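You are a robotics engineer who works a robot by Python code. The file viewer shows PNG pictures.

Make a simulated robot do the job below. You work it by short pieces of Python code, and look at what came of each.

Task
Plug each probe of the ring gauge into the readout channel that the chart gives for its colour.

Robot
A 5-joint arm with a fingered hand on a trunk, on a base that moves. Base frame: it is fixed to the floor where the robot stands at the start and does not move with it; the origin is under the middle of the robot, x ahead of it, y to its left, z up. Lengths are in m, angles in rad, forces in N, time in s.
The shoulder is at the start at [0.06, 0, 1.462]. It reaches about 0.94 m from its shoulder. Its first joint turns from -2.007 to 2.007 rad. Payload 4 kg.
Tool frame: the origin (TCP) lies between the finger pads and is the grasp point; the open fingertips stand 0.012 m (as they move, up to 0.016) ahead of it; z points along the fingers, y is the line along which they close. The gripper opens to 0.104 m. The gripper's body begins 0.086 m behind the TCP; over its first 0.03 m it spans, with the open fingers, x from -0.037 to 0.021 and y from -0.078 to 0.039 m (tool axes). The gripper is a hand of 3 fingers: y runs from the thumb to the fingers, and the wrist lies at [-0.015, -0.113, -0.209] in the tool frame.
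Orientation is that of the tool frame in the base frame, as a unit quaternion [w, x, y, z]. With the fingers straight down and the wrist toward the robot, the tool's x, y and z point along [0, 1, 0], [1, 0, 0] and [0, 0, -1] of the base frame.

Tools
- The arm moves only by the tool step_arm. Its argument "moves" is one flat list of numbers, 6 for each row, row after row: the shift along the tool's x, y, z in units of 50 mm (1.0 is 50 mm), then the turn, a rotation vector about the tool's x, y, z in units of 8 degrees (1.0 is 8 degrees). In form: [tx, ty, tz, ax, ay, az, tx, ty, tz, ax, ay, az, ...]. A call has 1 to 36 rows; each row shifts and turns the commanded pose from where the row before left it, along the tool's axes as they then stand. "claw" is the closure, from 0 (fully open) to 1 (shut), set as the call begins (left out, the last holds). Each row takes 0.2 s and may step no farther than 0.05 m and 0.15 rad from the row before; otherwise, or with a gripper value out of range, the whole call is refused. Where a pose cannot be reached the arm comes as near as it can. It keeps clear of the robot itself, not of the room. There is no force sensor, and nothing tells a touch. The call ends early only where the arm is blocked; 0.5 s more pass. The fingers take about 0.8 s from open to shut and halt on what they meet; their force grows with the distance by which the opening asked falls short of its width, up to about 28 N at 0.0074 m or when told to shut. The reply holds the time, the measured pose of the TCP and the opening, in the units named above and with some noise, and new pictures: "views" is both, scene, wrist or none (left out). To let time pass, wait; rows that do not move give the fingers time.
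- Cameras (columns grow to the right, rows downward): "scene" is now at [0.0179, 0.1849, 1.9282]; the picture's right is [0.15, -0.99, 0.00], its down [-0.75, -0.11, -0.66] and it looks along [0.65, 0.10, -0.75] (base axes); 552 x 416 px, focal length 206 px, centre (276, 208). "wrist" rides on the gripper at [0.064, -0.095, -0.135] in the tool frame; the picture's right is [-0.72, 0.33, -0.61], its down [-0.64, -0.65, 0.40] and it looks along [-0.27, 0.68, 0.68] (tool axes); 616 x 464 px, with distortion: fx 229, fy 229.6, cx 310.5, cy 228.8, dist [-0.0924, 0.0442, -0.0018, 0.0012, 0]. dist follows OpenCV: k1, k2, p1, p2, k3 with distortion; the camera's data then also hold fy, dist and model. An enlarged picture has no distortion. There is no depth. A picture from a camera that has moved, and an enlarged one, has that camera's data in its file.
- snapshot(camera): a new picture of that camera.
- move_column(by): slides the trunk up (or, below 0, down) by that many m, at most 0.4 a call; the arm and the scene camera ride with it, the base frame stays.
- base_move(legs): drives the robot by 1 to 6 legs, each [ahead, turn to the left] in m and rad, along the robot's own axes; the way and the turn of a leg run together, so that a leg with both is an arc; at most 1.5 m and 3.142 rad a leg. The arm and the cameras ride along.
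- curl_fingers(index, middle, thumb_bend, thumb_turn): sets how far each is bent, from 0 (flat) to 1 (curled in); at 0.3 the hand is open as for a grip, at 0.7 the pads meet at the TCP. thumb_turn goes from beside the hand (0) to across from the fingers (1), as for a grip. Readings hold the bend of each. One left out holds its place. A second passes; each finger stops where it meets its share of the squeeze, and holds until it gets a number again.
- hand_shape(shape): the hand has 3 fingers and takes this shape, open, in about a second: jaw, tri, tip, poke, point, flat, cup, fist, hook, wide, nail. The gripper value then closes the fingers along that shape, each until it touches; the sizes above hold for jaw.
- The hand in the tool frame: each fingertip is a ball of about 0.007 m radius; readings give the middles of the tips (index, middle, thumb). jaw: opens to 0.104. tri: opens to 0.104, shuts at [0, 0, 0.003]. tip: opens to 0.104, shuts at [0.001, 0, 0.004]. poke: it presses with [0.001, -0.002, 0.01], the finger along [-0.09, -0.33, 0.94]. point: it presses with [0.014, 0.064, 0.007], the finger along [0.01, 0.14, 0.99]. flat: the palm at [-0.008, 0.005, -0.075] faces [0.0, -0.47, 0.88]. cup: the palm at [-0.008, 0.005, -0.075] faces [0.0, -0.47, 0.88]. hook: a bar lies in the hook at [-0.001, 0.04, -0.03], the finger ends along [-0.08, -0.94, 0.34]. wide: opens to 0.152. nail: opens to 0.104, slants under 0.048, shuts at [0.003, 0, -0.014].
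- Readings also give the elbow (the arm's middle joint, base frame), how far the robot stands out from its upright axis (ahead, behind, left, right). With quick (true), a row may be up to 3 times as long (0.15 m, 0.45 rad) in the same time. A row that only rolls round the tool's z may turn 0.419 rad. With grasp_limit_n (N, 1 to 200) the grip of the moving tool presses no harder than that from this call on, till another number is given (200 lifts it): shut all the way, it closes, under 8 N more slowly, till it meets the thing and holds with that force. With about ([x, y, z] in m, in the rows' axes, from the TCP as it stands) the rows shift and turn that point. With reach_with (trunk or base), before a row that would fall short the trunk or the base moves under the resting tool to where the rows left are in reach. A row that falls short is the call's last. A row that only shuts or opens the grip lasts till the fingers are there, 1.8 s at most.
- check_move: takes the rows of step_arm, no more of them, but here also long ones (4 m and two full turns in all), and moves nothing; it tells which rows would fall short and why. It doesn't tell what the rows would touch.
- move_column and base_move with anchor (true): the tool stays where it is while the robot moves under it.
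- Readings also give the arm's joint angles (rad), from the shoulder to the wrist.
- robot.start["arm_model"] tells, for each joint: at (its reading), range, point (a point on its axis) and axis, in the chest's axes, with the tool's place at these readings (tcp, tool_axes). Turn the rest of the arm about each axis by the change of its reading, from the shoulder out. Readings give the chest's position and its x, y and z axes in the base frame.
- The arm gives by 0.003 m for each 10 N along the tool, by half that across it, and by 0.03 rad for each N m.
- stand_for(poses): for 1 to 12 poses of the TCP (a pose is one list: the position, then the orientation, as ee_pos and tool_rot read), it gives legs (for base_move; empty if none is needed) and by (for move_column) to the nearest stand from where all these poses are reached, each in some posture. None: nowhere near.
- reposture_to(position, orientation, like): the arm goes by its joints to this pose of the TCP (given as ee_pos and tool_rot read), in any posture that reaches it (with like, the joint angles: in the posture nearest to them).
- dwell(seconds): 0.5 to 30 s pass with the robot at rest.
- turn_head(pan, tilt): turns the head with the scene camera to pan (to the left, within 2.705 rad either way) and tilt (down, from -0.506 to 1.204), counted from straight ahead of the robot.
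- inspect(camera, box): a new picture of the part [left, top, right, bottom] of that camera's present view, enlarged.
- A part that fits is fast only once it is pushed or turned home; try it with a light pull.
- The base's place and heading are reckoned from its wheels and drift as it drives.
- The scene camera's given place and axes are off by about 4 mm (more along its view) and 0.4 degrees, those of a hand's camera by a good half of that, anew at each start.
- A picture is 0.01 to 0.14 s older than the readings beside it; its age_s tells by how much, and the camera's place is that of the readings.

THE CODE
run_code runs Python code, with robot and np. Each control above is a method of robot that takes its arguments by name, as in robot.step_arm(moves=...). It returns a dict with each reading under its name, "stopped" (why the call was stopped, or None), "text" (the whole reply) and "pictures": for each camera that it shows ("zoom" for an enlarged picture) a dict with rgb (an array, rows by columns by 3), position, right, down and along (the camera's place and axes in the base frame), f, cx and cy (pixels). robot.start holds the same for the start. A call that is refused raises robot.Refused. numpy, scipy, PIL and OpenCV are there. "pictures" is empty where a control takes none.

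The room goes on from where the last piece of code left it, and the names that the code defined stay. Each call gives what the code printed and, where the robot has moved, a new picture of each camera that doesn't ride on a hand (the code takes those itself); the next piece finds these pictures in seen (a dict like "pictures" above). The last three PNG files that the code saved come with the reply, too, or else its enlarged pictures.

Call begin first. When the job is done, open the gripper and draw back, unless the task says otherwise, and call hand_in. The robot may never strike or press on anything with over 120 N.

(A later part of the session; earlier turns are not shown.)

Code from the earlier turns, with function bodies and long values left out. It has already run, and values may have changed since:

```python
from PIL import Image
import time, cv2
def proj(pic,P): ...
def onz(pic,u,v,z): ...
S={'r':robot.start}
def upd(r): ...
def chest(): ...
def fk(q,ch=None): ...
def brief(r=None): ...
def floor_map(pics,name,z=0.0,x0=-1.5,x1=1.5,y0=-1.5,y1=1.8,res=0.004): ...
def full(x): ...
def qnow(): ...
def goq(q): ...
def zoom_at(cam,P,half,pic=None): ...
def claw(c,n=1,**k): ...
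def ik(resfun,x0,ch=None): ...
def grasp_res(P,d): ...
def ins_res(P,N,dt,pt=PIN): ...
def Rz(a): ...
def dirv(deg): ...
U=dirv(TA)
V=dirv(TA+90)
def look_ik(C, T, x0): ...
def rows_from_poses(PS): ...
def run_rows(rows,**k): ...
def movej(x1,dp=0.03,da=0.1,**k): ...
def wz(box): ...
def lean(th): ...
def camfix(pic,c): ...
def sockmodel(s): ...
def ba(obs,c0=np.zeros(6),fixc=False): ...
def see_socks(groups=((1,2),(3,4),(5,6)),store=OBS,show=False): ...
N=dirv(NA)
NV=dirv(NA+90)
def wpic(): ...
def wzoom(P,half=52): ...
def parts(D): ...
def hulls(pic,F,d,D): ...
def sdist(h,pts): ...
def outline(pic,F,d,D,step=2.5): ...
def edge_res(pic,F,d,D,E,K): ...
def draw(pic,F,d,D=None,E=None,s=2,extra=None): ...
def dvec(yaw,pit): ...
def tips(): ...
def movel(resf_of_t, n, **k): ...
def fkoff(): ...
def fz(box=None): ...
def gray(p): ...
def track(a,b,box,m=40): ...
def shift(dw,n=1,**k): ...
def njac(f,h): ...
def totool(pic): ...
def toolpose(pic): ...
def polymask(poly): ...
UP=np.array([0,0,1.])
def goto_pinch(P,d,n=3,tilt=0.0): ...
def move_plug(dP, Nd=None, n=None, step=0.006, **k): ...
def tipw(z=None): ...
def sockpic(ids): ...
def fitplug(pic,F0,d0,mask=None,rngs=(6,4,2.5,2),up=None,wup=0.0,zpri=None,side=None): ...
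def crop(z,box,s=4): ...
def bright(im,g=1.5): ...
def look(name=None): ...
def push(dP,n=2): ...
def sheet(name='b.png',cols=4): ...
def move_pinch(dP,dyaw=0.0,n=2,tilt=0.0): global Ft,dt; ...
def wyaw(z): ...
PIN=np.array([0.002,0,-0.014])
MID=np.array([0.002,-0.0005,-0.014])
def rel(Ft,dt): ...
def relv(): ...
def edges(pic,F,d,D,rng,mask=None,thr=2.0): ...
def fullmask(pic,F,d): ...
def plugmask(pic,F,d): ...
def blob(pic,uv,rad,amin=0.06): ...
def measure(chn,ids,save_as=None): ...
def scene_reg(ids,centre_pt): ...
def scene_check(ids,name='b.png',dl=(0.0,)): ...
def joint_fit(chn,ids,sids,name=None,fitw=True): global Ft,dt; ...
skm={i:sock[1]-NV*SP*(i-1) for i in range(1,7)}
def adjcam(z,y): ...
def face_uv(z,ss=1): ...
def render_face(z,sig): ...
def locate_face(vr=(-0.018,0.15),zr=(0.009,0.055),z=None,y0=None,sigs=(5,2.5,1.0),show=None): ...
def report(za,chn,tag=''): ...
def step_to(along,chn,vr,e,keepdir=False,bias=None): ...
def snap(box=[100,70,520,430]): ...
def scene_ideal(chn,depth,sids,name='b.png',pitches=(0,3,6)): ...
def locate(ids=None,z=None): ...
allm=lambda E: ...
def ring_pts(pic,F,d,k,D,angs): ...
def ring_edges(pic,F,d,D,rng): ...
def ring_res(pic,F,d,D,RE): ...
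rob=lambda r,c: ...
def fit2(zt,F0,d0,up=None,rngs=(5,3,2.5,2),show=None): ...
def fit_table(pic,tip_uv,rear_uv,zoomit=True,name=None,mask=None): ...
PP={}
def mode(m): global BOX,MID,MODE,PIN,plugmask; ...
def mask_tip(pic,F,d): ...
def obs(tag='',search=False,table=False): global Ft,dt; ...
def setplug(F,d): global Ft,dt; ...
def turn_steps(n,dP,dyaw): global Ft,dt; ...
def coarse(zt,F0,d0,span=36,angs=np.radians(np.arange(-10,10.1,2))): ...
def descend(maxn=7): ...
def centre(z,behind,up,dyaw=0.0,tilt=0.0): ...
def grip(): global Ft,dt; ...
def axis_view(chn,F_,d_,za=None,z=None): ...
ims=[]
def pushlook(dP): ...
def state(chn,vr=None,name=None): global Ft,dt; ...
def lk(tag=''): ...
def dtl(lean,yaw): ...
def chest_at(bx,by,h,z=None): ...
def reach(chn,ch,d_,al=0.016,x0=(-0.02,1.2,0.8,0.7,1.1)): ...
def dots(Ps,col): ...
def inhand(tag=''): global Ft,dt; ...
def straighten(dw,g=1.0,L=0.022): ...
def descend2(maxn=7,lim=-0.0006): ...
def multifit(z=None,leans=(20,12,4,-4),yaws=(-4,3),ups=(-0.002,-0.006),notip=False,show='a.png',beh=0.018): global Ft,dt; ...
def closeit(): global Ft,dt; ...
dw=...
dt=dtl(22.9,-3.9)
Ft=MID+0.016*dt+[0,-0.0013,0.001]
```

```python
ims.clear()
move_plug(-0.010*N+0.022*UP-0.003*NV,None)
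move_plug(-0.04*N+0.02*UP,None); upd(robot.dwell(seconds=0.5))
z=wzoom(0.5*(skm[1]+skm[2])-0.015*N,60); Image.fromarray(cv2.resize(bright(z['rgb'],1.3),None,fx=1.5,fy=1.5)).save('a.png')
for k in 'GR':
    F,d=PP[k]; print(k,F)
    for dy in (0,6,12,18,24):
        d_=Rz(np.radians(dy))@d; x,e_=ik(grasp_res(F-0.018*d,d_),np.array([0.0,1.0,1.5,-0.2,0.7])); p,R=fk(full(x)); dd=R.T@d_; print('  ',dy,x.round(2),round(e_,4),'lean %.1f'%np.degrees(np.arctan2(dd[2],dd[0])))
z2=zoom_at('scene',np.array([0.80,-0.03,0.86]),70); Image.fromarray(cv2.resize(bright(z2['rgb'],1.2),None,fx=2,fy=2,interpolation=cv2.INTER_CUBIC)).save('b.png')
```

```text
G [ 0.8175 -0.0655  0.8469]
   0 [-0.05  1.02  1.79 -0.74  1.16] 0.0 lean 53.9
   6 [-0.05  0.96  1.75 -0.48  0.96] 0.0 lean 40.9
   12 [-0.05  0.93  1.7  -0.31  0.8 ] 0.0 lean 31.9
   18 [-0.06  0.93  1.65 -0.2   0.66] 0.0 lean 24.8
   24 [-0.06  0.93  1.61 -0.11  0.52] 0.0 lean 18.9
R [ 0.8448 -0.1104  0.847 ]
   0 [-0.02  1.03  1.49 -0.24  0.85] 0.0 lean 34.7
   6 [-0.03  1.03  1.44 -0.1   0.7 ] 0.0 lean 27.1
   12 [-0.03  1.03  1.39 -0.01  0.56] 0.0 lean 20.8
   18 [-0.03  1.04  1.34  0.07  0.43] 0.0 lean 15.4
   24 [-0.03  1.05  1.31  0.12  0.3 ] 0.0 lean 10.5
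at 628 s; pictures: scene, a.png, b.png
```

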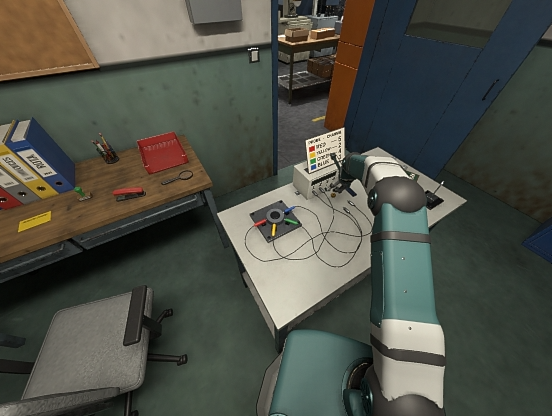

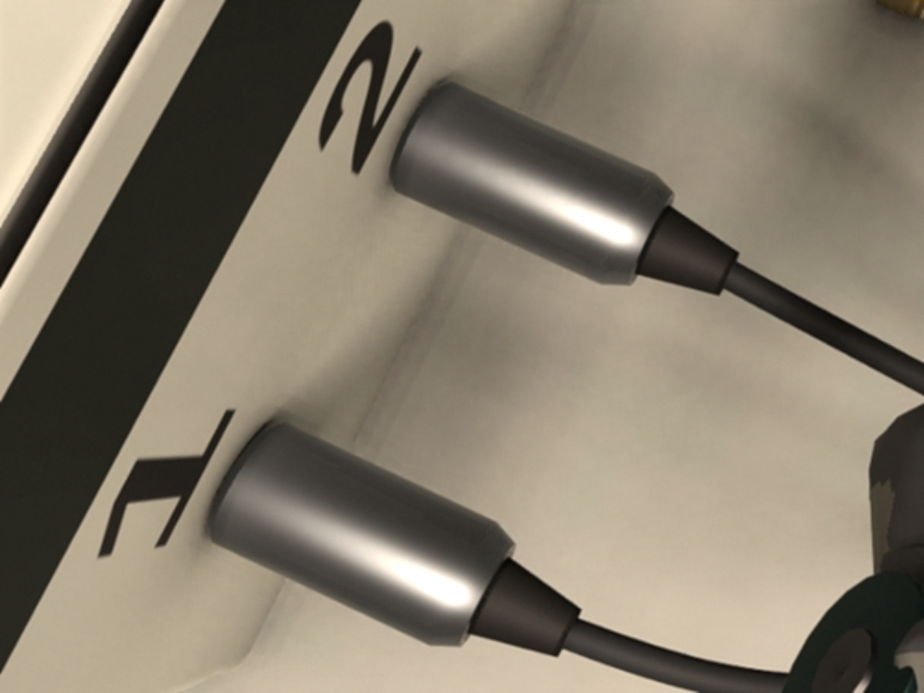

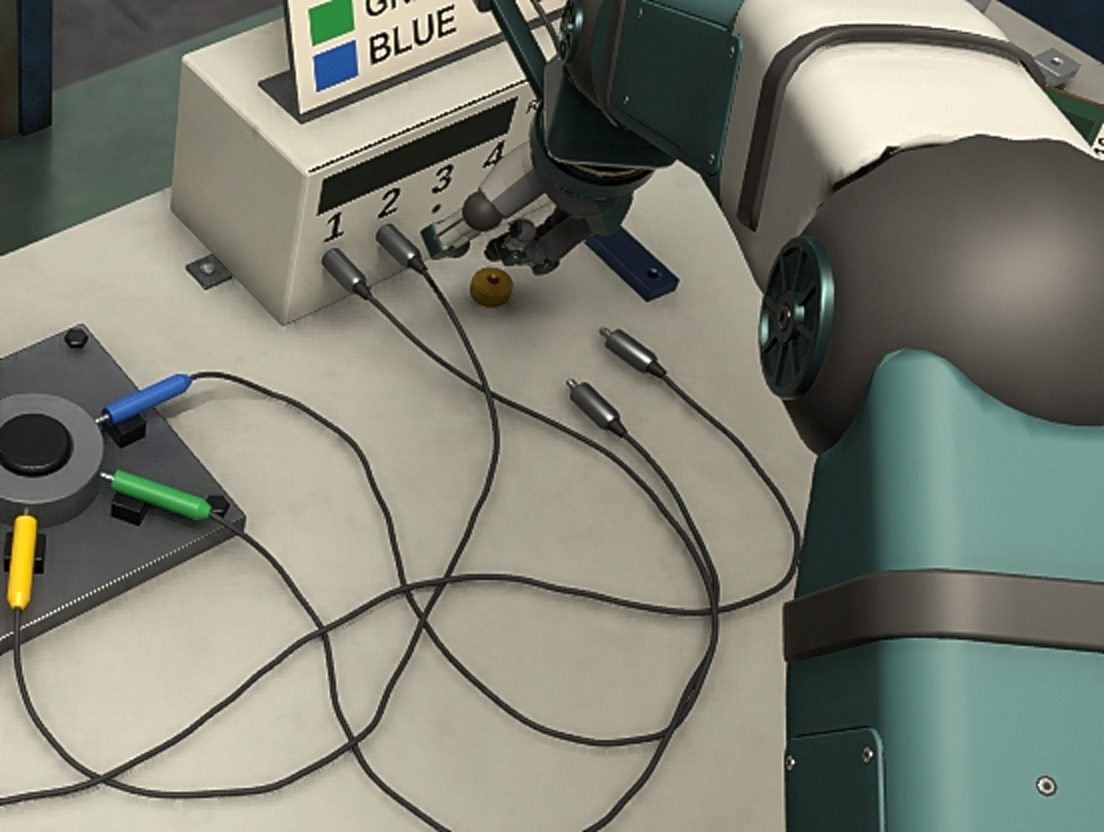

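```python
cz=chest()[0][2]
def best_reach(chn,u,v,d_,h=-0.7):
    b=u*U+v*V; best=None
    for dz in (0.0,-0.05):
        x,e,rl=reach(chn,(np.array([b[0],b[1],cz+dz]),Rz(h)),d_,x0=(-0.2,1.2,0.8,0.7,1.1))
        s=x[2]-e*100
        if best is None or s>best[0]: best=(s,dz,rl)
    return best
def yaw_for(P,u,v,lean=24,h=-0.7):
    b=u*U+v*V; ch=(np.array([b[0],b[1],cz]),Rz(h)); d_=dtl(lean,0)
    x,e=ik(lambda p,R: np.r_[p+R@PIN-P,0.2*R[2,1],0.2*(R@d_)[2]],np.array([0,1,1.6,-0.2,0.65]),ch); p,R=fk(full(x),ch); dw=R@d_
    return np.degrees(np.arctan2(dw[1],dw[0])),e
for u in (0.20,0.23,0.25):
    for v in (0.28,0.24,0.20,0.16,0.12,0.08):
        print(u,v,'ch4 q3 %.2f dz %.2f roll %.0f'%best_reach(4,u,v,dtl(22,-3)),'| ch5 q3 %.2f dz %.2f roll %.0f'%best_reach(5,u,v,dtl(22,-3)),'| yaw at G %.0f R %.0f (0.78,-0.18) %.0f'%tuple(yaw_for(np.array(P),u,v)[0] for P in ([0.80,-0.067,0.847],[0.827,-0.114,0.847],[0.78,-0.18,0.847])))
```

```text
0.2 0.28 ch4 q3 -2.43 dz -0.05 roll -25 | ch5 q3 -3.80 dz -0.05 roll -21 | yaw at G 30 R 28 (0.78,-0.18) 21
0.2 0.24 ch4 q3 -1.17 dz -0.05 roll -28 | ch5 q3 -2.48 dz -0.05 roll -25 | yaw at G 33 R 30 (0.78,-0.18) 24
0.2 0.2 ch4 q3 0.02 dz 0.00 roll -30 | ch5 q3 -1.21 dz -0.05 roll -28 | yaw at G 36 R 33 (0.78,-0.18) 26
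0.2 0.16 ch4 q3 0.63 dz 0.00 roll -32 | ch5 q3 -0.01 dz 0.00 roll -30 | yaw at G 39 R 36 (0.78,-0.18) 29
0.2 0.12 ch4 q3 0.81 dz 0.00 roll -33 | ch5 q3 0.62 dz 0.00 roll -32 | yaw at G 42 R 39 (0.78,-0.18) 31
0.2 0.08 ch4 q3 0.94 dz 0.00 roll -34 | ch5 q3 0.81 dz 0.00 roll -33 | yaw at G 45 R 42 (0.78,-0.18) 35
0.23 0.28 ch4 q3 -0.82 dz -0.05 roll -27 | ch5 q3 -2.20 dz -0.05 roll -23 | yaw at G 28 R 26 (0.78,-0.18) 20
0.23 0.24 ch4 q3 0.43 dz 0.00 roll -29 | ch5 q3 -0.87 dz -0.05 roll -26 | yaw at G 31 R 29 (0.78,-0.18) 22
0.23 0.2 ch4 q3 0.74 dz 0.00 roll -30 | ch5 q3 0.41 dz 0.00 roll -29 | yaw at G 34 R 31 (0.78,-0.18) 24
0.23 0.16 ch4 q3 0.91 dz 0.00 roll -31 | ch5 q3 0.73 dz 0.00 roll -30 | yaw at G 37 R 34 (0.78,-0.18) 27
0.23 0.12 ch4 q3 1.04 dz 0.00 roll -32 | ch5 q3 0.91 dz 0.00 roll -31 | yaw at G 41 R 37 (0.78,-0.18) 30
0.23 0.08 ch4 q3 1.14 dz 0.00 roll -33 | ch5 q3 1.04 dz 0.00 roll -32 | yaw at G 44 R 41 (0.78,-0.18) 33
0.25 0.28 ch4 q3 0.21 dz 0.00 roll -28 | ch5 q3 -1.18 dz -0.05 roll -24 | yaw at G 27 R 25 (0.78,-0.18) 18
0.25 0.24 ch4 q3 0.71 dz 0.00 roll -29 | ch5 q3 0.17 dz 0.00 roll -28 | yaw at G 30 R 28 (0.78,-0.18) 21
0.25 0.2 ch4 q3 0.91 dz 0.00 roll -30 | ch5 q3 0.70 dz 0.00 roll -29 | yaw at G 33 R 30 (0.78,-0.18) 23
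0.25 0.16 ch4 q3 1.05 dz 0.00 roll -31 | ch5 q3 0.90 dz 0.00 roll -30 | yaw at G 36 R 33 (0.78,-0.18) 26
0.25 0.12 ch4 q3 1.16 dz 0.00 roll -32 | ch5 q3 1.04 dz 0.00 roll -31 | yaw at G 40 R 36 (0.78,-0.18) 28
0.25 0.08 ch4 q3 1.25 dz 0.00 roll -33 | ch5 q3 1.16 dz 0.00 roll -32 | yaw at G 43 R 40 (0.78,-0.18) 32
at 628 s; pictures: none, as the robot has not moved
```

```python
def topview(pic,x0=0.58,x1=0.98,y0=-0.30,y1=0.20,s=2200,z=0.8425):
    H=int((x1-x0)*s); W=int((y1-y0)*s); X,Y=np.meshgrid(x1-np.arange(H)/s,y1-np.arange(W)/s,indexing='ij')
    uv=proj(pic,np.stack([X.ravel(),Y.ravel(),np.full(X.size,z)],1)).reshape(H,W,2).astype(np.float32)
    im=cv2.remap(pic['rgb'],uv[...,0],uv[...,1],cv2.INTER_CUBIC)
    for x in np.arange(np.ceil(x0*20)/20,x1,0.05):
        r=int((x1-x)*s); cv2.line(im,(0,r),(W,r),(0,120,255),1); cv2.putText(im,'%.2f'%x,(2,r-3),0,0.5,(0,0,255),1)
    for y in np.arange(np.ceil(y0*20)/20,y1,0.05):
        c=int((y1-y)*s); cv2.line(im,(c,0),(c,H),(0,120,255),1); cv2.putText(im,'%.2f'%y,(c+2,14),0,0.5,(0,0,255),1)
    return im
Image.fromarray(topview(z2)).save('a.png')
```

```text
at 628 s; pictures: a.png
```

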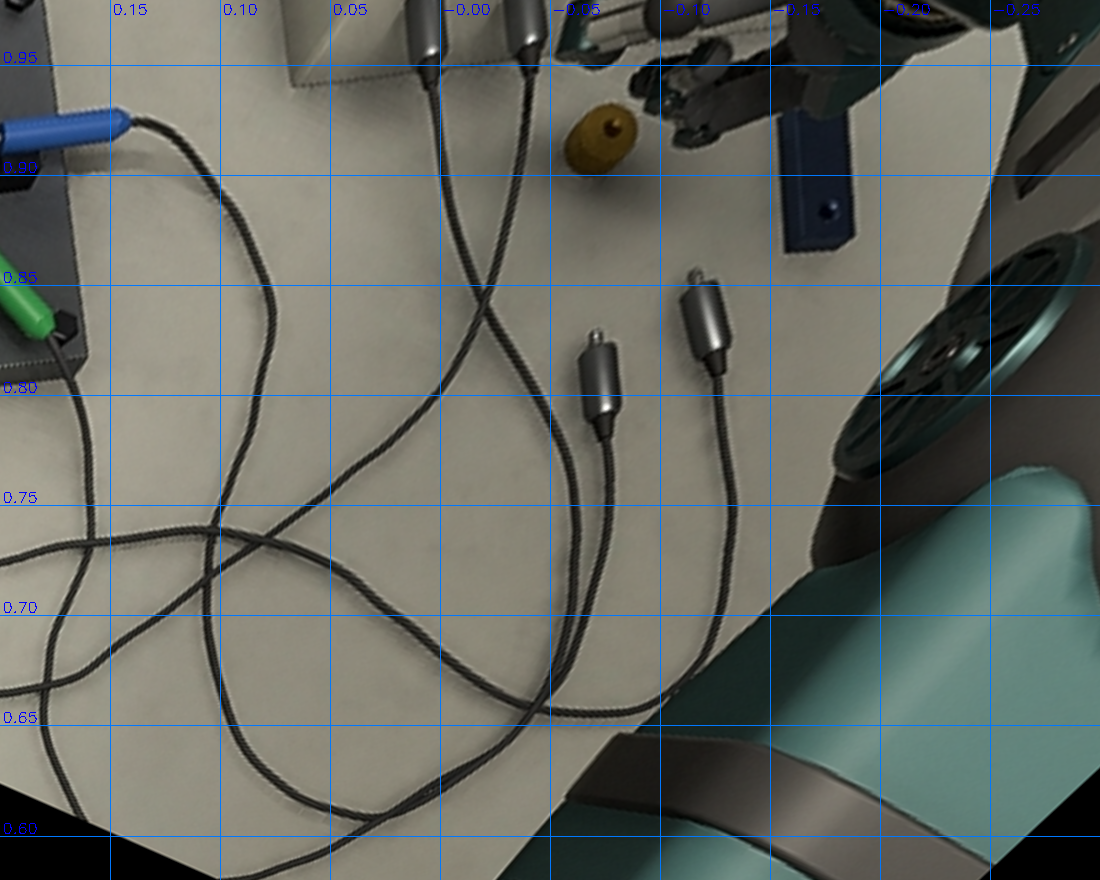

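```python
ims.clear()
F,d=PP['G']; F=F+np.array([0.002,0.002,0]); hd=dirv(23.5)
goto_pinch(F-0.004*d+0.07*UP,hd,n=8,tilt=1.5)
goto_pinch(F-0.012*d+0.022*UP,hd,n=6,tilt=1.5); upd(robot.dwell(seconds=0.5))
setplug(F,d); z=obs('above',table=True); wyaw(z); sheet('b.png',1)
w=wpic(); Image.fromarray(cv2.resize(w['rgb'],None,fx=2,fy=2,interpolation=cv2.INTER_CUBIC)).save('c.png')
```

```text
above 632.1 0.0255 [0.8094, -0.0631, 0.8567] behind 13.8 side -0.3 up -21.7 lean 26.4 yaw 17.9 | ring n 12 40 med 0.08 0.29, edge 0.32
   plug front [ 0.8206 -0.0627  0.8477] yaw 5.4 hand yaw 23.3
at 632 s; pictures: scene, b.png, c.png
```

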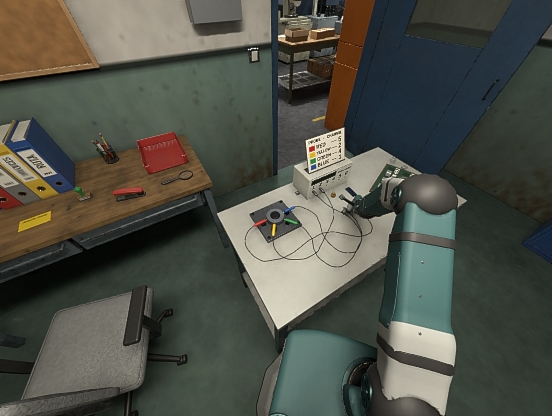

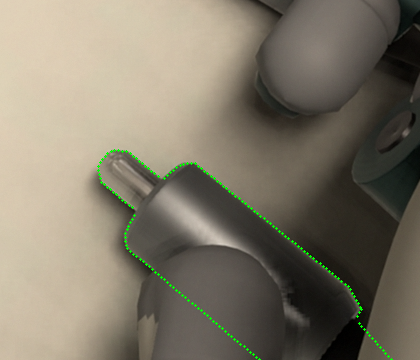

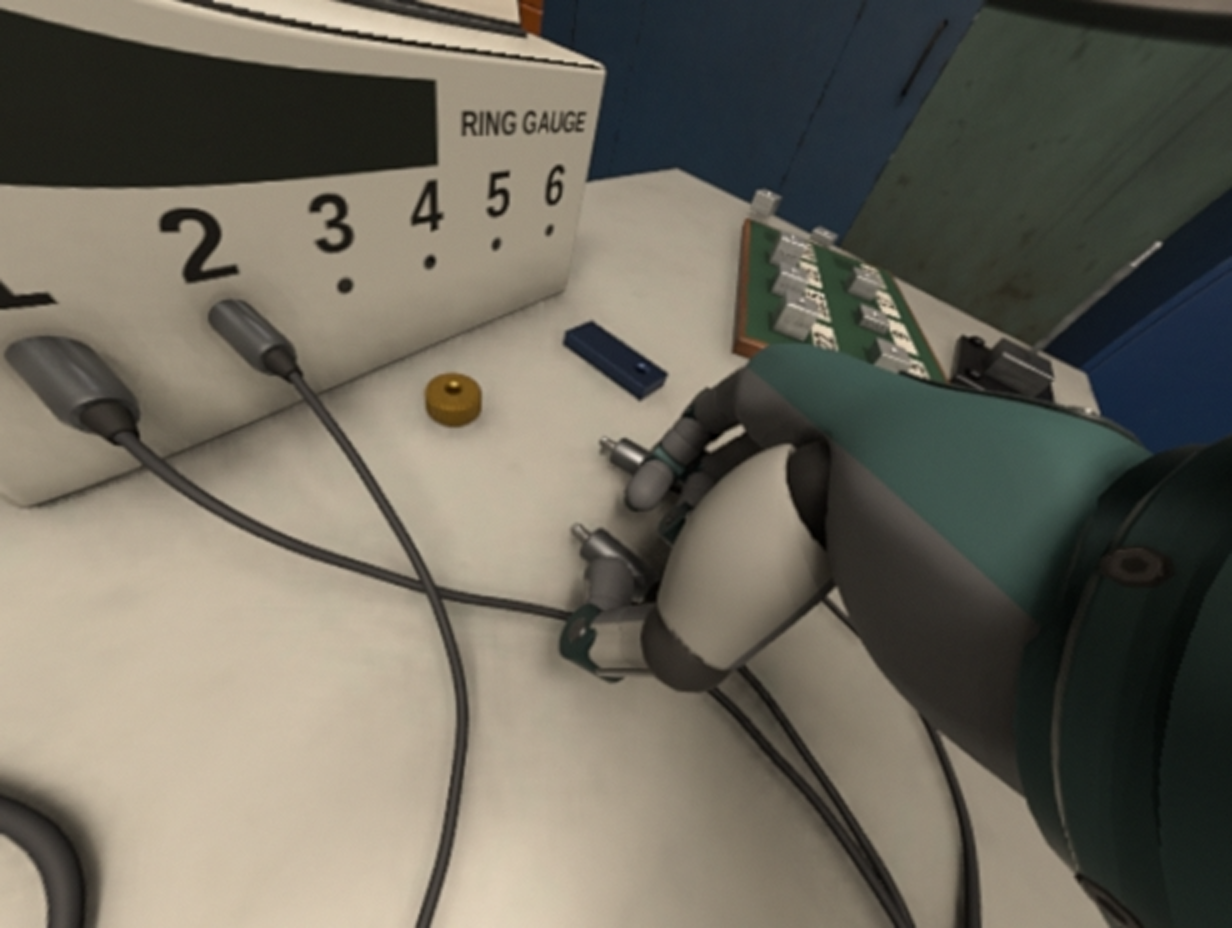

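```python
for uv in ((440,594),(500,603),(560,613),(715,692),(780,755)):
    print(onz(w,uv[0]/2-0.25,uv[1]/2-0.25,0.8425).round(4))
p,R=toolpose(z); GF=p+R@Ft; Gd=R@dt; print(GF,Gd)
for b in (0.0,0.005,0.010,0.018):
    print(b,(GF-b*Gd+0.0205*np.cross(UP,hd)).round(4))
```

```text
[ 0.8403 -0.0085  0.8425]
[ 0.8246 -0.0221  0.8425]
[ 0.808  -0.0358  0.8425]
[ 0.7509 -0.0567  0.8425]
[ 0.7227 -0.0568  0.8425]
[ 0.8206 -0.0627  0.8477] [0.9955 0.0946 0.0001]
0.0 [ 0.8125 -0.0439  0.8477]
0.005 [ 0.8075 -0.0443  0.8477]
0.01 [ 0.8025 -0.0448  0.8477]
0.018 [ 0.7945 -0.0456  0.8477]
at 632 s; pictures: none, as the robot has not moved
```

```python
ims.clear()
centre(z,0.0,-0.012,0,tilt=1.5); z=obs('fwd',table=True); wyaw(z)
centre(z,0.0,-0.0035,0,tilt=1.5); z=obs('low',table=True); wyaw(z)
centre(z,0.009,-0.0033,0,tilt=1.5); z=obs('slide',table=True); wyaw(z)
centre(z,0.018,-0.0033,0,tilt=1.5); z=obs('slide',table=True); wyaw(z)
sheet('b.png',4)
w=wpic(); Image.fromarray(cv2.resize(w['rgb'],None,fx=2,fy=2,interpolation=cv2.INTER_CUBIC)).save('c.png')
z2=zoom_at('scene',np.array([0.80,-0.06,0.86]),46); Image.fromarray(cv2.resize(bright(z2['rgb'],1.2),None,fx=2,fy=2,interpolation=cv2.INTER_CUBIC)).save('a.png')
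```

```text
fwd 633.7 0.0255 [0.8237, -0.0619, 0.8453] behind 0.4 side 0.2 up -11.7 lean 27.4 yaw 17.6 | ring n 10 0 med 0.11 0.00, edge 0.24
   plug front [ 0.8193 -0.0631  0.8477] yaw 5.7 hand yaw 23.3
low 634.9 0.0255 [0.8254, -0.0605, 0.837] behind -0.7 side -0.0 up -3.8 lean 27.4 yaw 17.6 | ring n 10 0 med 0.14 0.00, edge 0.23
   plug front [ 0.8199 -0.0633  0.8467] yaw 5.8 hand yaw 23.4
slide 636.3 0.0255 [0.8158, -0.0636, 0.8368] behind 9.1 side 0.7 up -3.8 lean 26.4 yaw 17.9 | ring n 13 0 med 0.19 0.00, edge 0.25
   plug front [ 0.8208 -0.0651  0.8471] yaw 5.4 hand yaw 23.3
slide 637.5 0.0255 [0.8076, -0.0658, 0.836] behind 17.2 side 0.5 up -3.1 lean 26.2 yaw 17.8 | ring n 13 33 med 0.10 0.12, edge 0.33
   plug front [ 0.82   -0.0646  0.8471] yaw 5.6 hand yaw 23.4
at 638 s; pictures: scene, b.png, c.png, a.png
```

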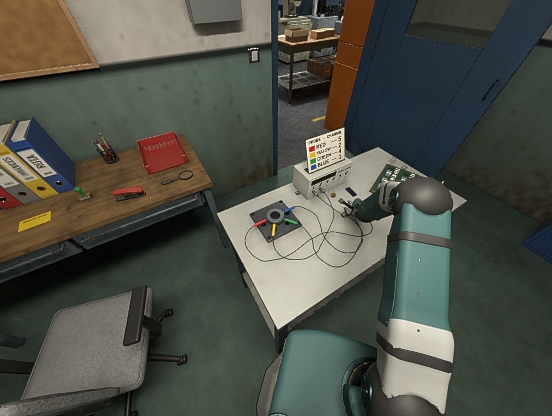

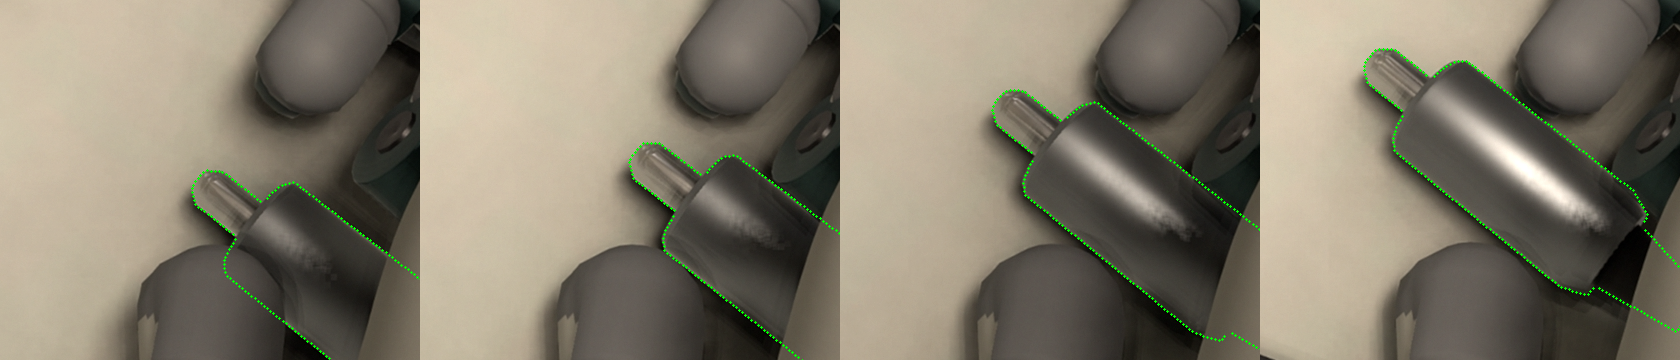

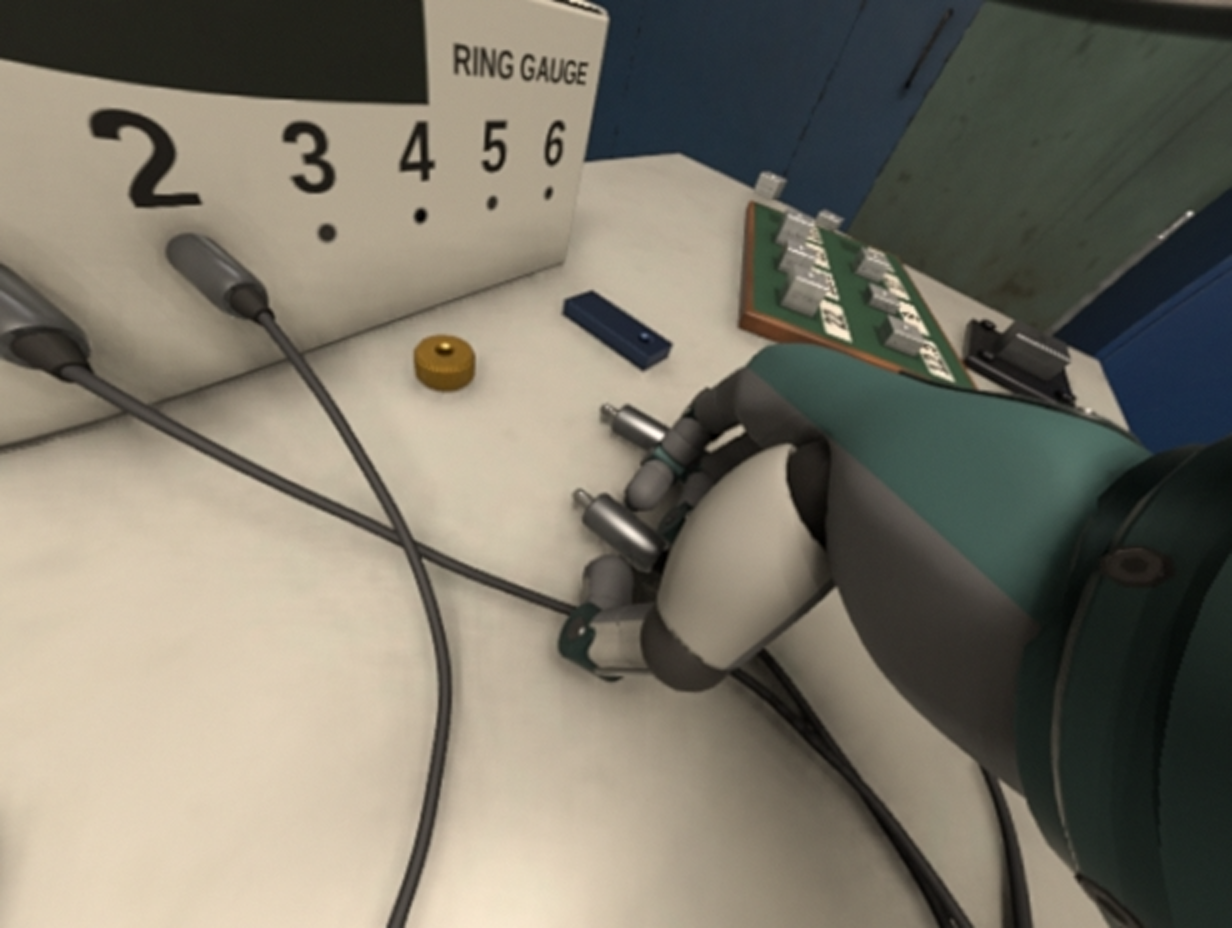

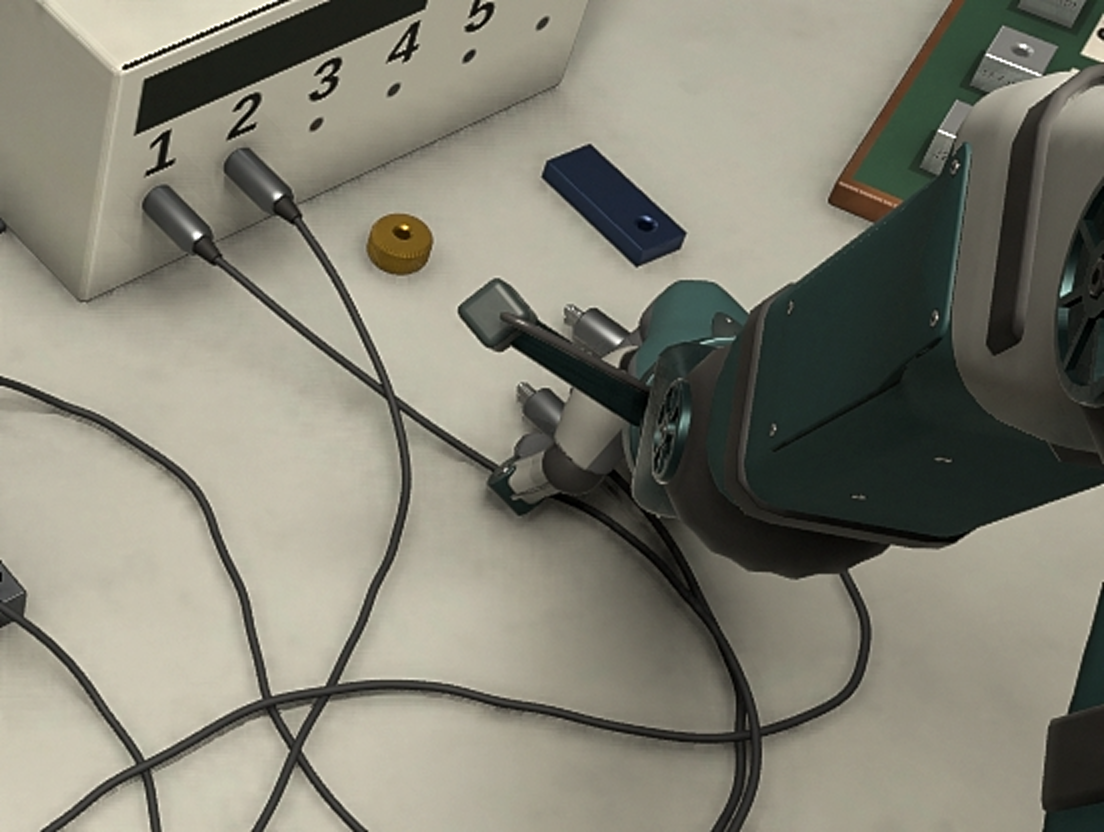

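```python
ims.clear()
z=descend2(maxn=4)
claw(1.0,5,grasp_limit_n=5); upd(robot.dwell(seconds=0.8))
z=multifit(leans=(26,),yaws=(0,6,12),ups=(-0.001,),show=None,beh=0.0175); obs('closed'); print(S['r']['fingertips'])
shift([0,0,-0.001]); upd(robot.dwell(seconds=0.5))
claw(1.0,2,grasp_limit_n=14); upd(robot.dwell(seconds=0.6)); obs('14N',search=True); print(S['r']['fingertips'])
sheet('b.png',4)
```

```text
start 637.5 0.0255 [0.8076, -0.0658, 0.836] behind 17.2 side 0.5 up -3.0 lean 26.2 yaw 17.8 | ring n 12 33 med 0.10 0.18, edge 0.34
down 638.3 0.0266 [0.8075, -0.0659, 0.8359] behind 17.3 side 0.4 up -2.9 lean 26.2 yaw 17.8 | ring n 13 34 med 0.01 0.21, edge 0.35
    [ 0.1 -0.1] [0.1 2. ]
down 639.3 0.0256 [0.809, -0.0644, 0.8351] behind 16.7 side 1.3 up -2.3 lean 26.2 yaw 17.9 | ring n 12 31 med 0.09 0.21, edge 0.31
    [ 0.7 -1.1] [1.8 2.8]
0.0720 behind 17.4 side -1.6 up -1.8 lean 25.5 yaw 8.2 ring n 14 40 med -0.05 0.10, edge 0.25
0.0720 behind 17.4 side -1.6 up -1.8 lean 25.4 yaw 8.2 ring n 14 40 med -0.05 0.10, edge 0.25
0.0720 behind 17.4 side -1.5 up -1.8 lean 25.5 yaw 8.2 ring n 13 40 med -0.07 0.05, edge 0.24
closed 642.2 0.0086 [0.8089, -0.0646, 0.835] behind 17.4 side -1.5 up -1.8 lean 25.5 yaw 8.2 | ring n 14 40 med -0.05 0.05, edge 0.25
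[[0.0043, 0.0105, -0.013], [-0.0084, -0.0027, -0.0566], [0.0027, -0.0142, -0.0156]]
14N 644.4 0.0072 [0.8066, -0.0646, 0.8348] behind 17.6 side -1.4 up -1.3 lean 25.3 yaw 3.5 | ring n 14 40 med 0.07 0.01, edge 0.14
[[0.0045, 0.0096, -0.0125], [-0.0077, -0.0035, -0.0574], [0.0031, -0.0126, -0.0162]]
at 644 s; pictures: scene, b.png
```

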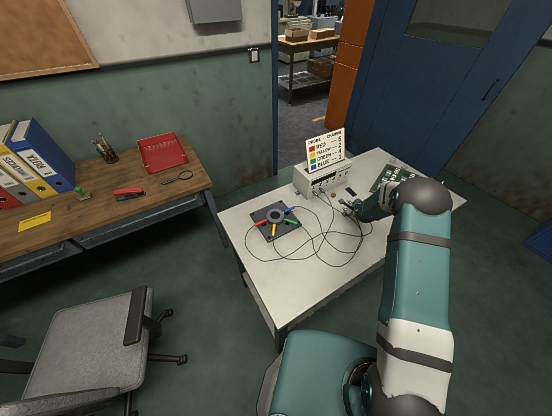

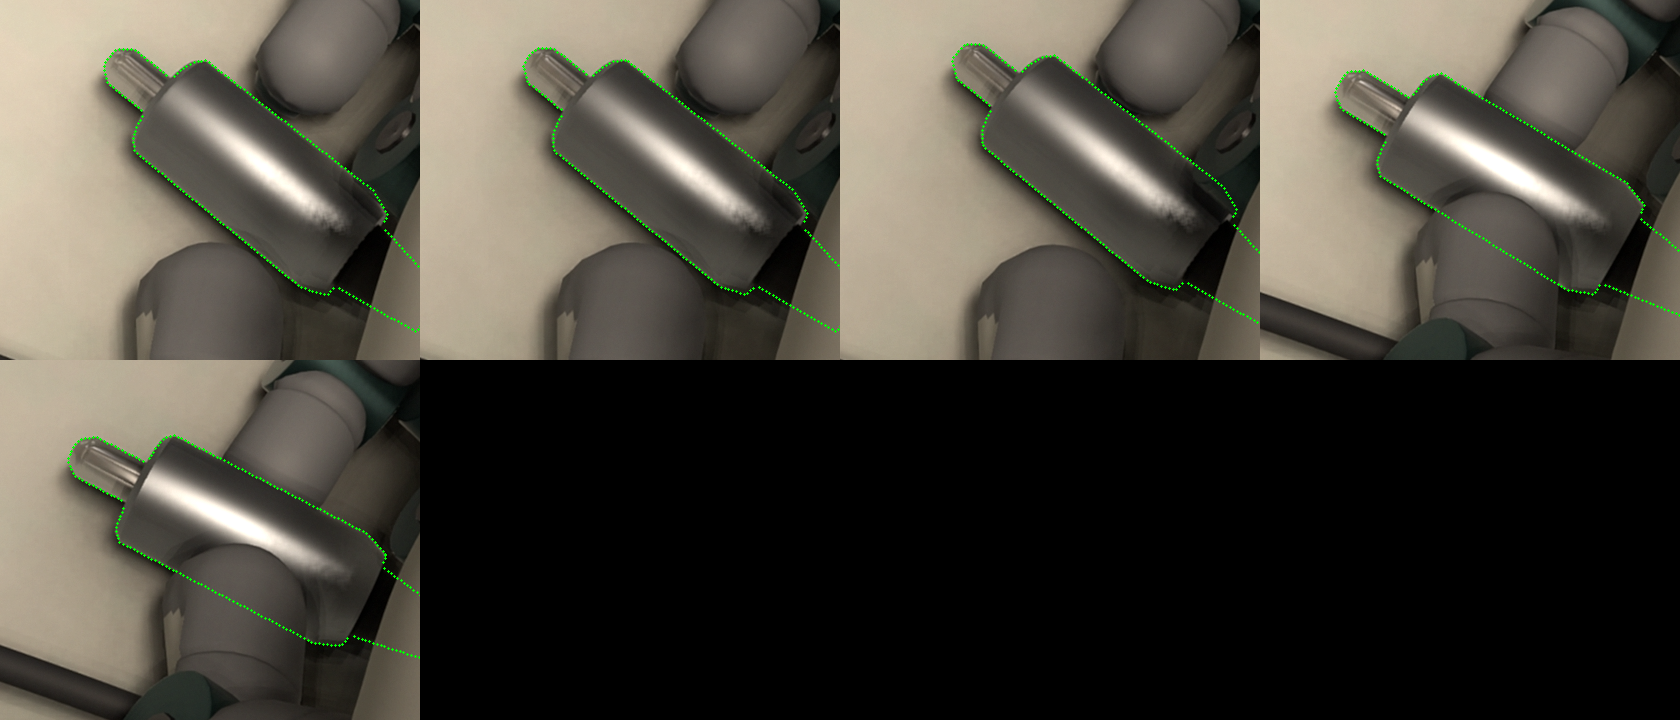

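```python
ims.clear()
shift([0,0,-0.001]); upd(robot.dwell(seconds=0.5)); obs('press',search=True)
shift([0,0,0.008],2); upd(robot.dwell(seconds=0.5)); obs('up',search=True)
shift([0,0,0.022],4); upd(robot.dwell(seconds=0.5)); z=obs('up2',search=True); wyaw(z)
sheet('b.png',3)
for d_ in (dt,dtl(24,2),dtl(23,0)):
    print([(v,'%.2f %.2f %.0f'%best_reach(4,0.257,v,d_)) for v in (0.327,0.30,0.28,0.26,0.24)])
z2=zoom_at('scene',np.array([0.78,-0.03,0.86]),70); Image.fromarray(topview(z2)).save('a.png')
```

```text
press 645.3 0.0072 [0.8067, -0.0642, 0.8347] behind 17.5 side -1.3 up -1.2 lean 25.4 yaw 2.7 | ring n 13 40 med 0.01 0.10, edge 0.17
up 646.6 0.007 [0.8067, -0.0648, 0.841] behind 17.3 side -1.2 up -1.8 lean 23.8 yaw 0.6 | ring n 15 40 med -0.08 0.10, edge 0.22
up2 648.3 0.007 [0.8059, -0.0657, 0.8635] behind 17.3 side -1.1 up -2.0 lean 23.5 yaw 0.6 | ring n 18 35 med 0.08 -0.09, edge 0.30
   plug front [ 0.817  -0.0575  0.8764] yaw 22.7 hand yaw 23.3
[(0.327, '-0.13 -0.05 -22'), (0.3, '0.54 -0.05 -24'), (0.28, '0.70 -0.05 -24'), (0.26, '0.81 -0.05 -25'), (0.24, '0.91 -0.05 -26')]
[(0.327, '0.21 -0.05 -21'), (0.3, '0.63 -0.05 -22'), (0.28, '0.76 -0.05 -23'), (0.26, '0.86 -0.05 -24'), (0.24, '0.95 -0.05 -24')]
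[(0.327, '-0.33 -0.05 -22'), (0.3, '0.48 -0.05 -24'), (0.28, '0.66 -0.05 -25'), (0.26, '0.78 -0.05 -26'), (0.24, '0.88 -0.05 -26')]
at 648 s; pictures: scene, b.png, a.png
```

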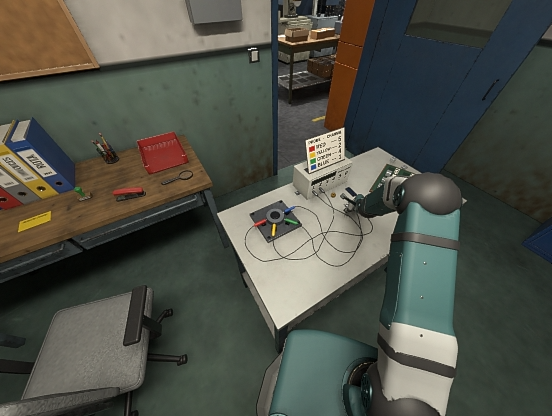

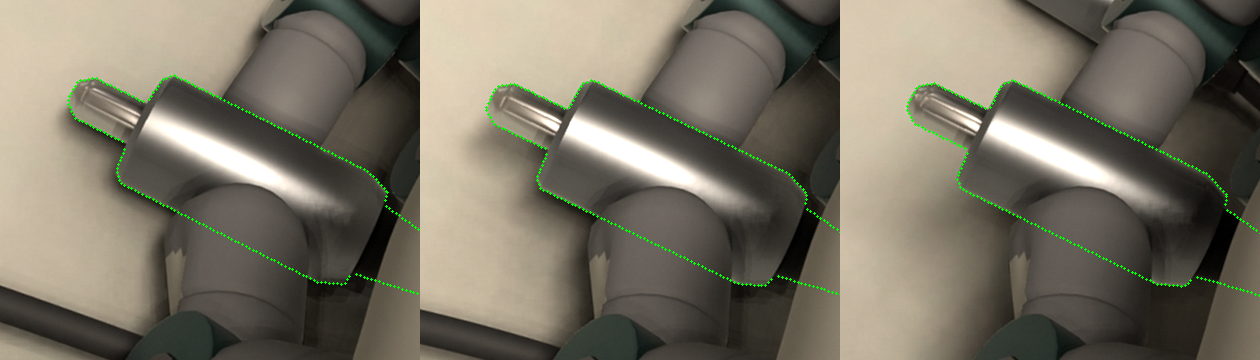

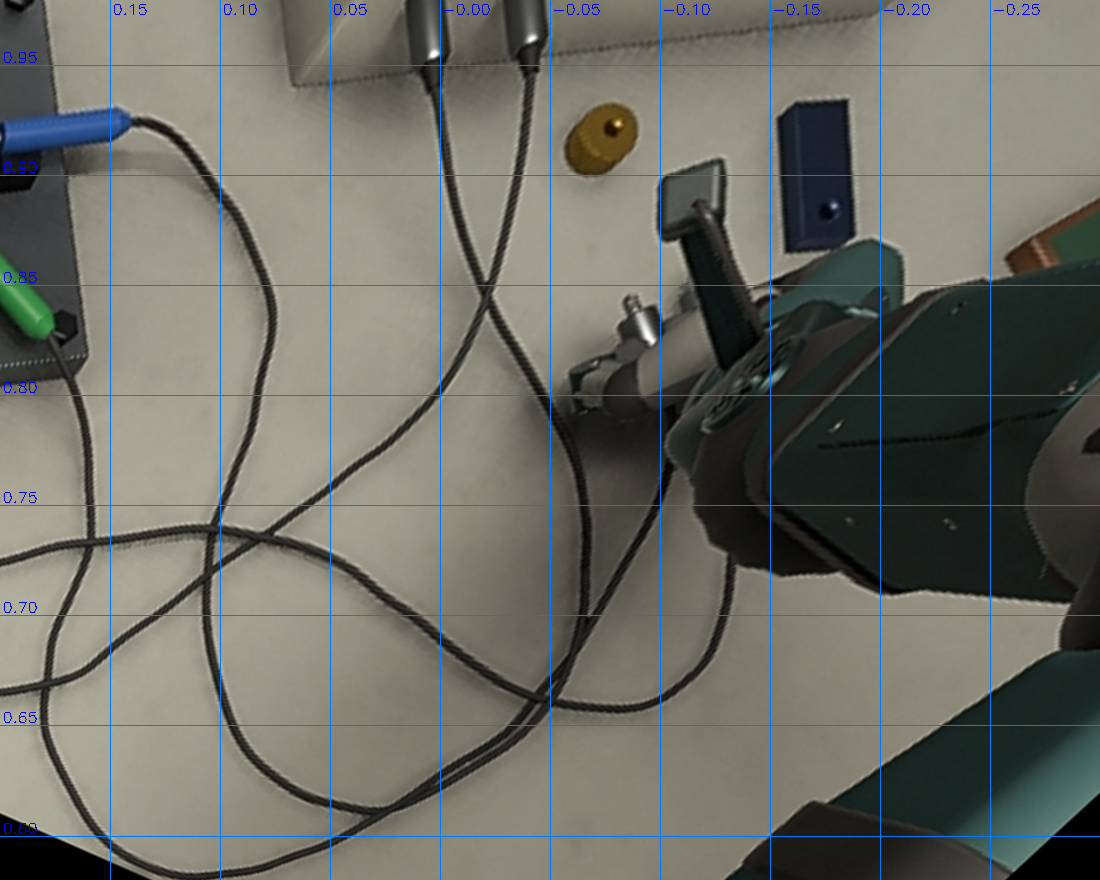

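```python
r=upd(robot.turn_head(pan=1.3,tilt=1.2)); pic=r['pictures']['scene']
b=np.array(S['r']['robot x, y, heading']); B=np.r_[b[:2],0]; fw=np.array([np.cos(b[2]),np.sin(b[2]),0]); lf=np.cross(UP,fw)
zz=zoom_at('scene',B+0.25*lf+0.05*fw+0.1*UP,90)
im=cv2.resize(bright(zz['rgb'],1.8),None,fx=2.5,fy=2.5,interpolation=cv2.INTER_CUBIC); raw=im.copy()
def dots(Ps,col):
    for q in proj(zz,np.array(Ps)): cv2.circle(im,(int((q[0]+.5)*2.5),int((q[1]+.5)*2.5)),1,col,-1)
A=np.linspace(0,6.28,150)
dots([B+0.287*(np.cos(a)*fw+np.sin(a)*lf) for a in A],(255,0,0))
dots([B+0.326*(np.cos(a)*fw+np.sin(a)*lf) for a in A],(255,255,0))
dots([B+0.326*lf+z*UP for z in np.linspace(0,0.4,21)],(0,255,255))
dots([0.56*U+0.34*V+z*UP for z in np.linspace(0,0.84,43)],(0,255,0))
Image.fromarray(im).save('a.png')
```

```text
at 650 s; pictures: scene, a.png
```

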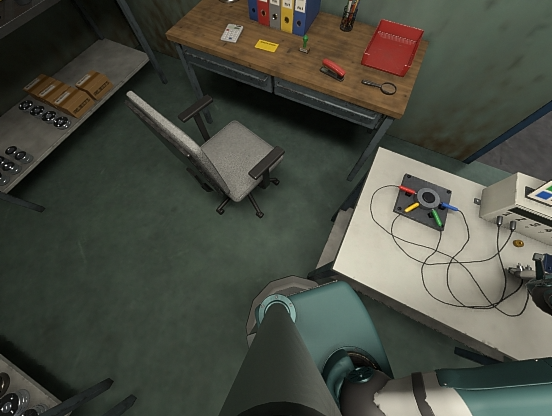

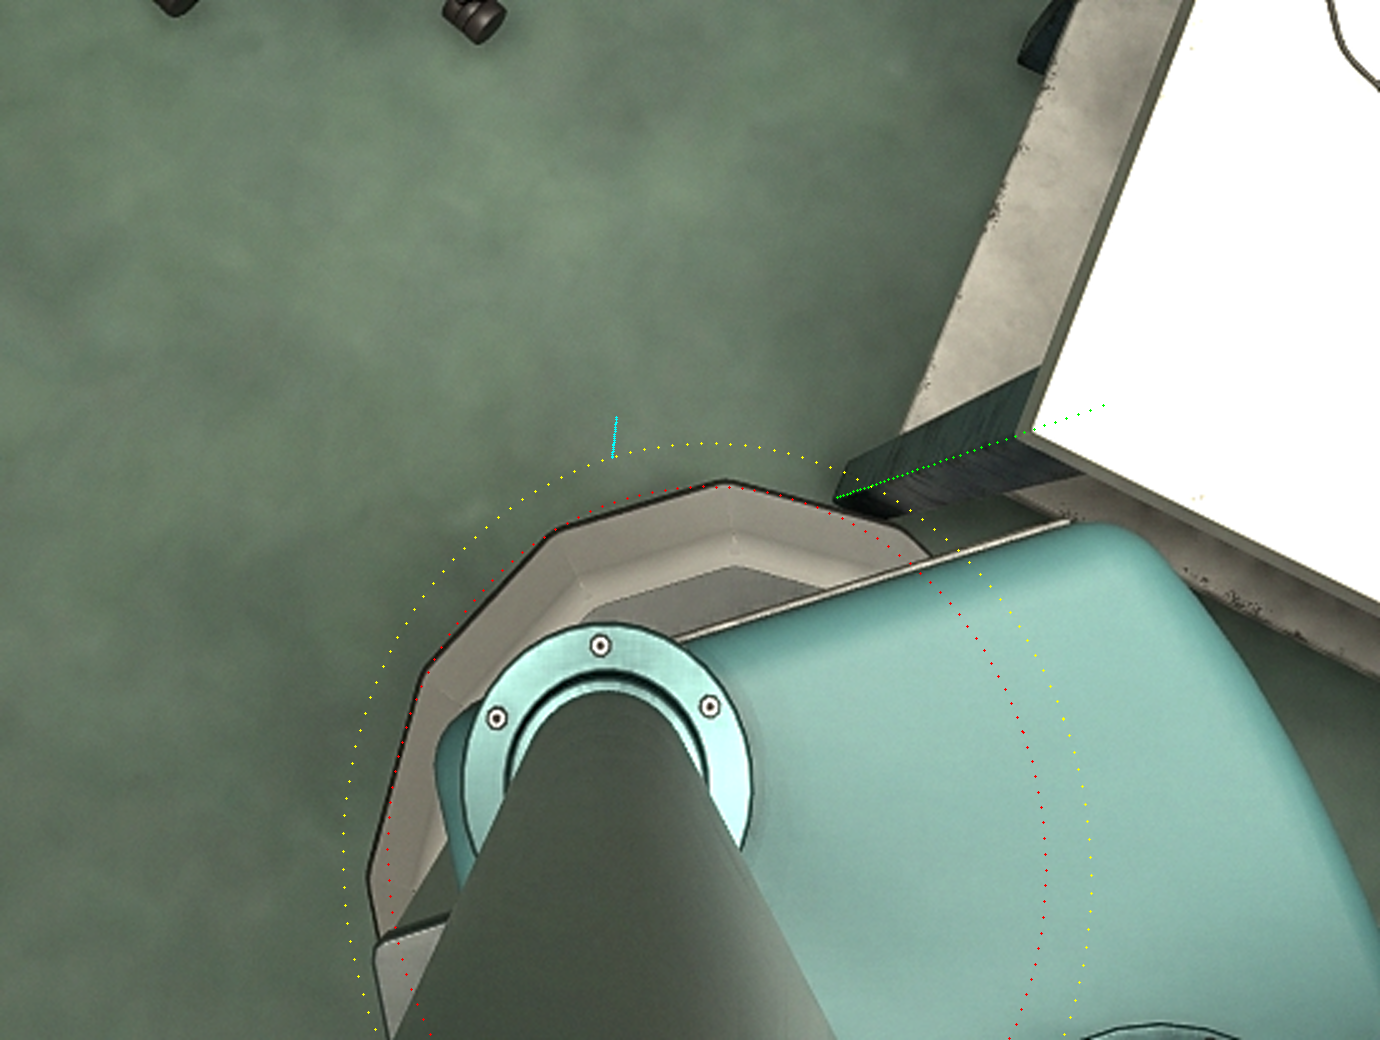

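```python
def bstate(r=None):
    b=np.array(S['r']['robot x, y, heading']); B=np.r_[b[:2],0]; print('base u %.3f v %.3f head(table) %.1f'%(B@U,B@V,np.degrees(b[2])-7.3),S['r']['ee_pos'],qnow().round(2),S['r']['stopped']); return b
ims.clear()
upd(robot.turn_head(pan=0.75,tilt=0.85))
shift([0,0,0.012],2)
upd(robot.base_move(legs=[[-0.025,0]])); b=bstate()
ht=np.radians(-85+7.3)
for k in range(5):
    dh=ht-b[2]
    if abs(dh)<0.02: break
    r=upd(robot.base_move(legs=[[0,float(dh)]],anchor=True)); b=bstate()
    if k==0: print(r['text'][:500])
    if r['stopped']: break
upd(robot.dwell(seconds=0.5)); z=obs('turned',search=True); wyaw(z); sheet('b.png',1)
```

```text
base u 0.236 v 0.344 head(table) -48.3 [0.7881, -0.0482, 0.8744] [-0.06  0.84  0.    1.69  0.   -0.18  0.65] None
base u 0.238 v 0.342 head(table) -58.3 [0.7862, -0.0491, 0.8748] [-0.24  0.84  0.    1.68  0.   -0.18  0.66] None
time_s: 655.8
ee_pos: [0.7862, -0.0491, 0.8748]
tool_rot: [-0.034, 0.953, 0.204, 0.221]
gripper_width: 0.007
shape: nail
bend: [0.74, 1.0, 0.5, 1.0]
fingertips: [[0.0045, 0.0096, -0.0125], [-0.0077, -0.0035, -0.0574], [0.0021, -0.0129, -0.0165]]
joint angles: [-0.243, 0.841, 0.0, 1.684, 0.0, -0.175, 0.66]
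elbow: [0.4552, 0.1586, 1.3231]
trunk travel left (down, up): [-0.636, 0.354]
robot x, y, heading: [0.1931, 0.3692, -0.89]
stands out: [0.75, 0.286, 0.326, 0.326]
chest position: [0.1941, 0.370
base u 0.238 v 0.343 head(table) -68.4 [0.7874, -0.0464, 0.8736] [-0.44  0.85  0.    1.67  0.   -0.16  0.67] None
STOPPED stopped in leg 1: the robot was blocked (the scanner: something stands in the base's way); the commanded pose is now the measured one
base u 0.239 v 0.342 head(table) -77.9 [0.7897, -0.0454, 0.8747] [-0.62  0.86  0.    1.64  0.   -0.15  0.67] stopped in leg 1: the robot was blocked (the scanner: something stands in the base's way); the commanded pose is now the measured one
turned 663.0 0.0063 [0.7897, -0.0455, 0.8747] behind 17.1 side -1.2 up -3.4 lean 20.2 yaw -0.8 | ring n 17 35 med -0.08 0.00, edge 0.26
   plug front [ 0.8002 -0.0369  0.8864] yaw 26.2 hand yaw 25.2
at 663 s; pictures: scene, b.png
```

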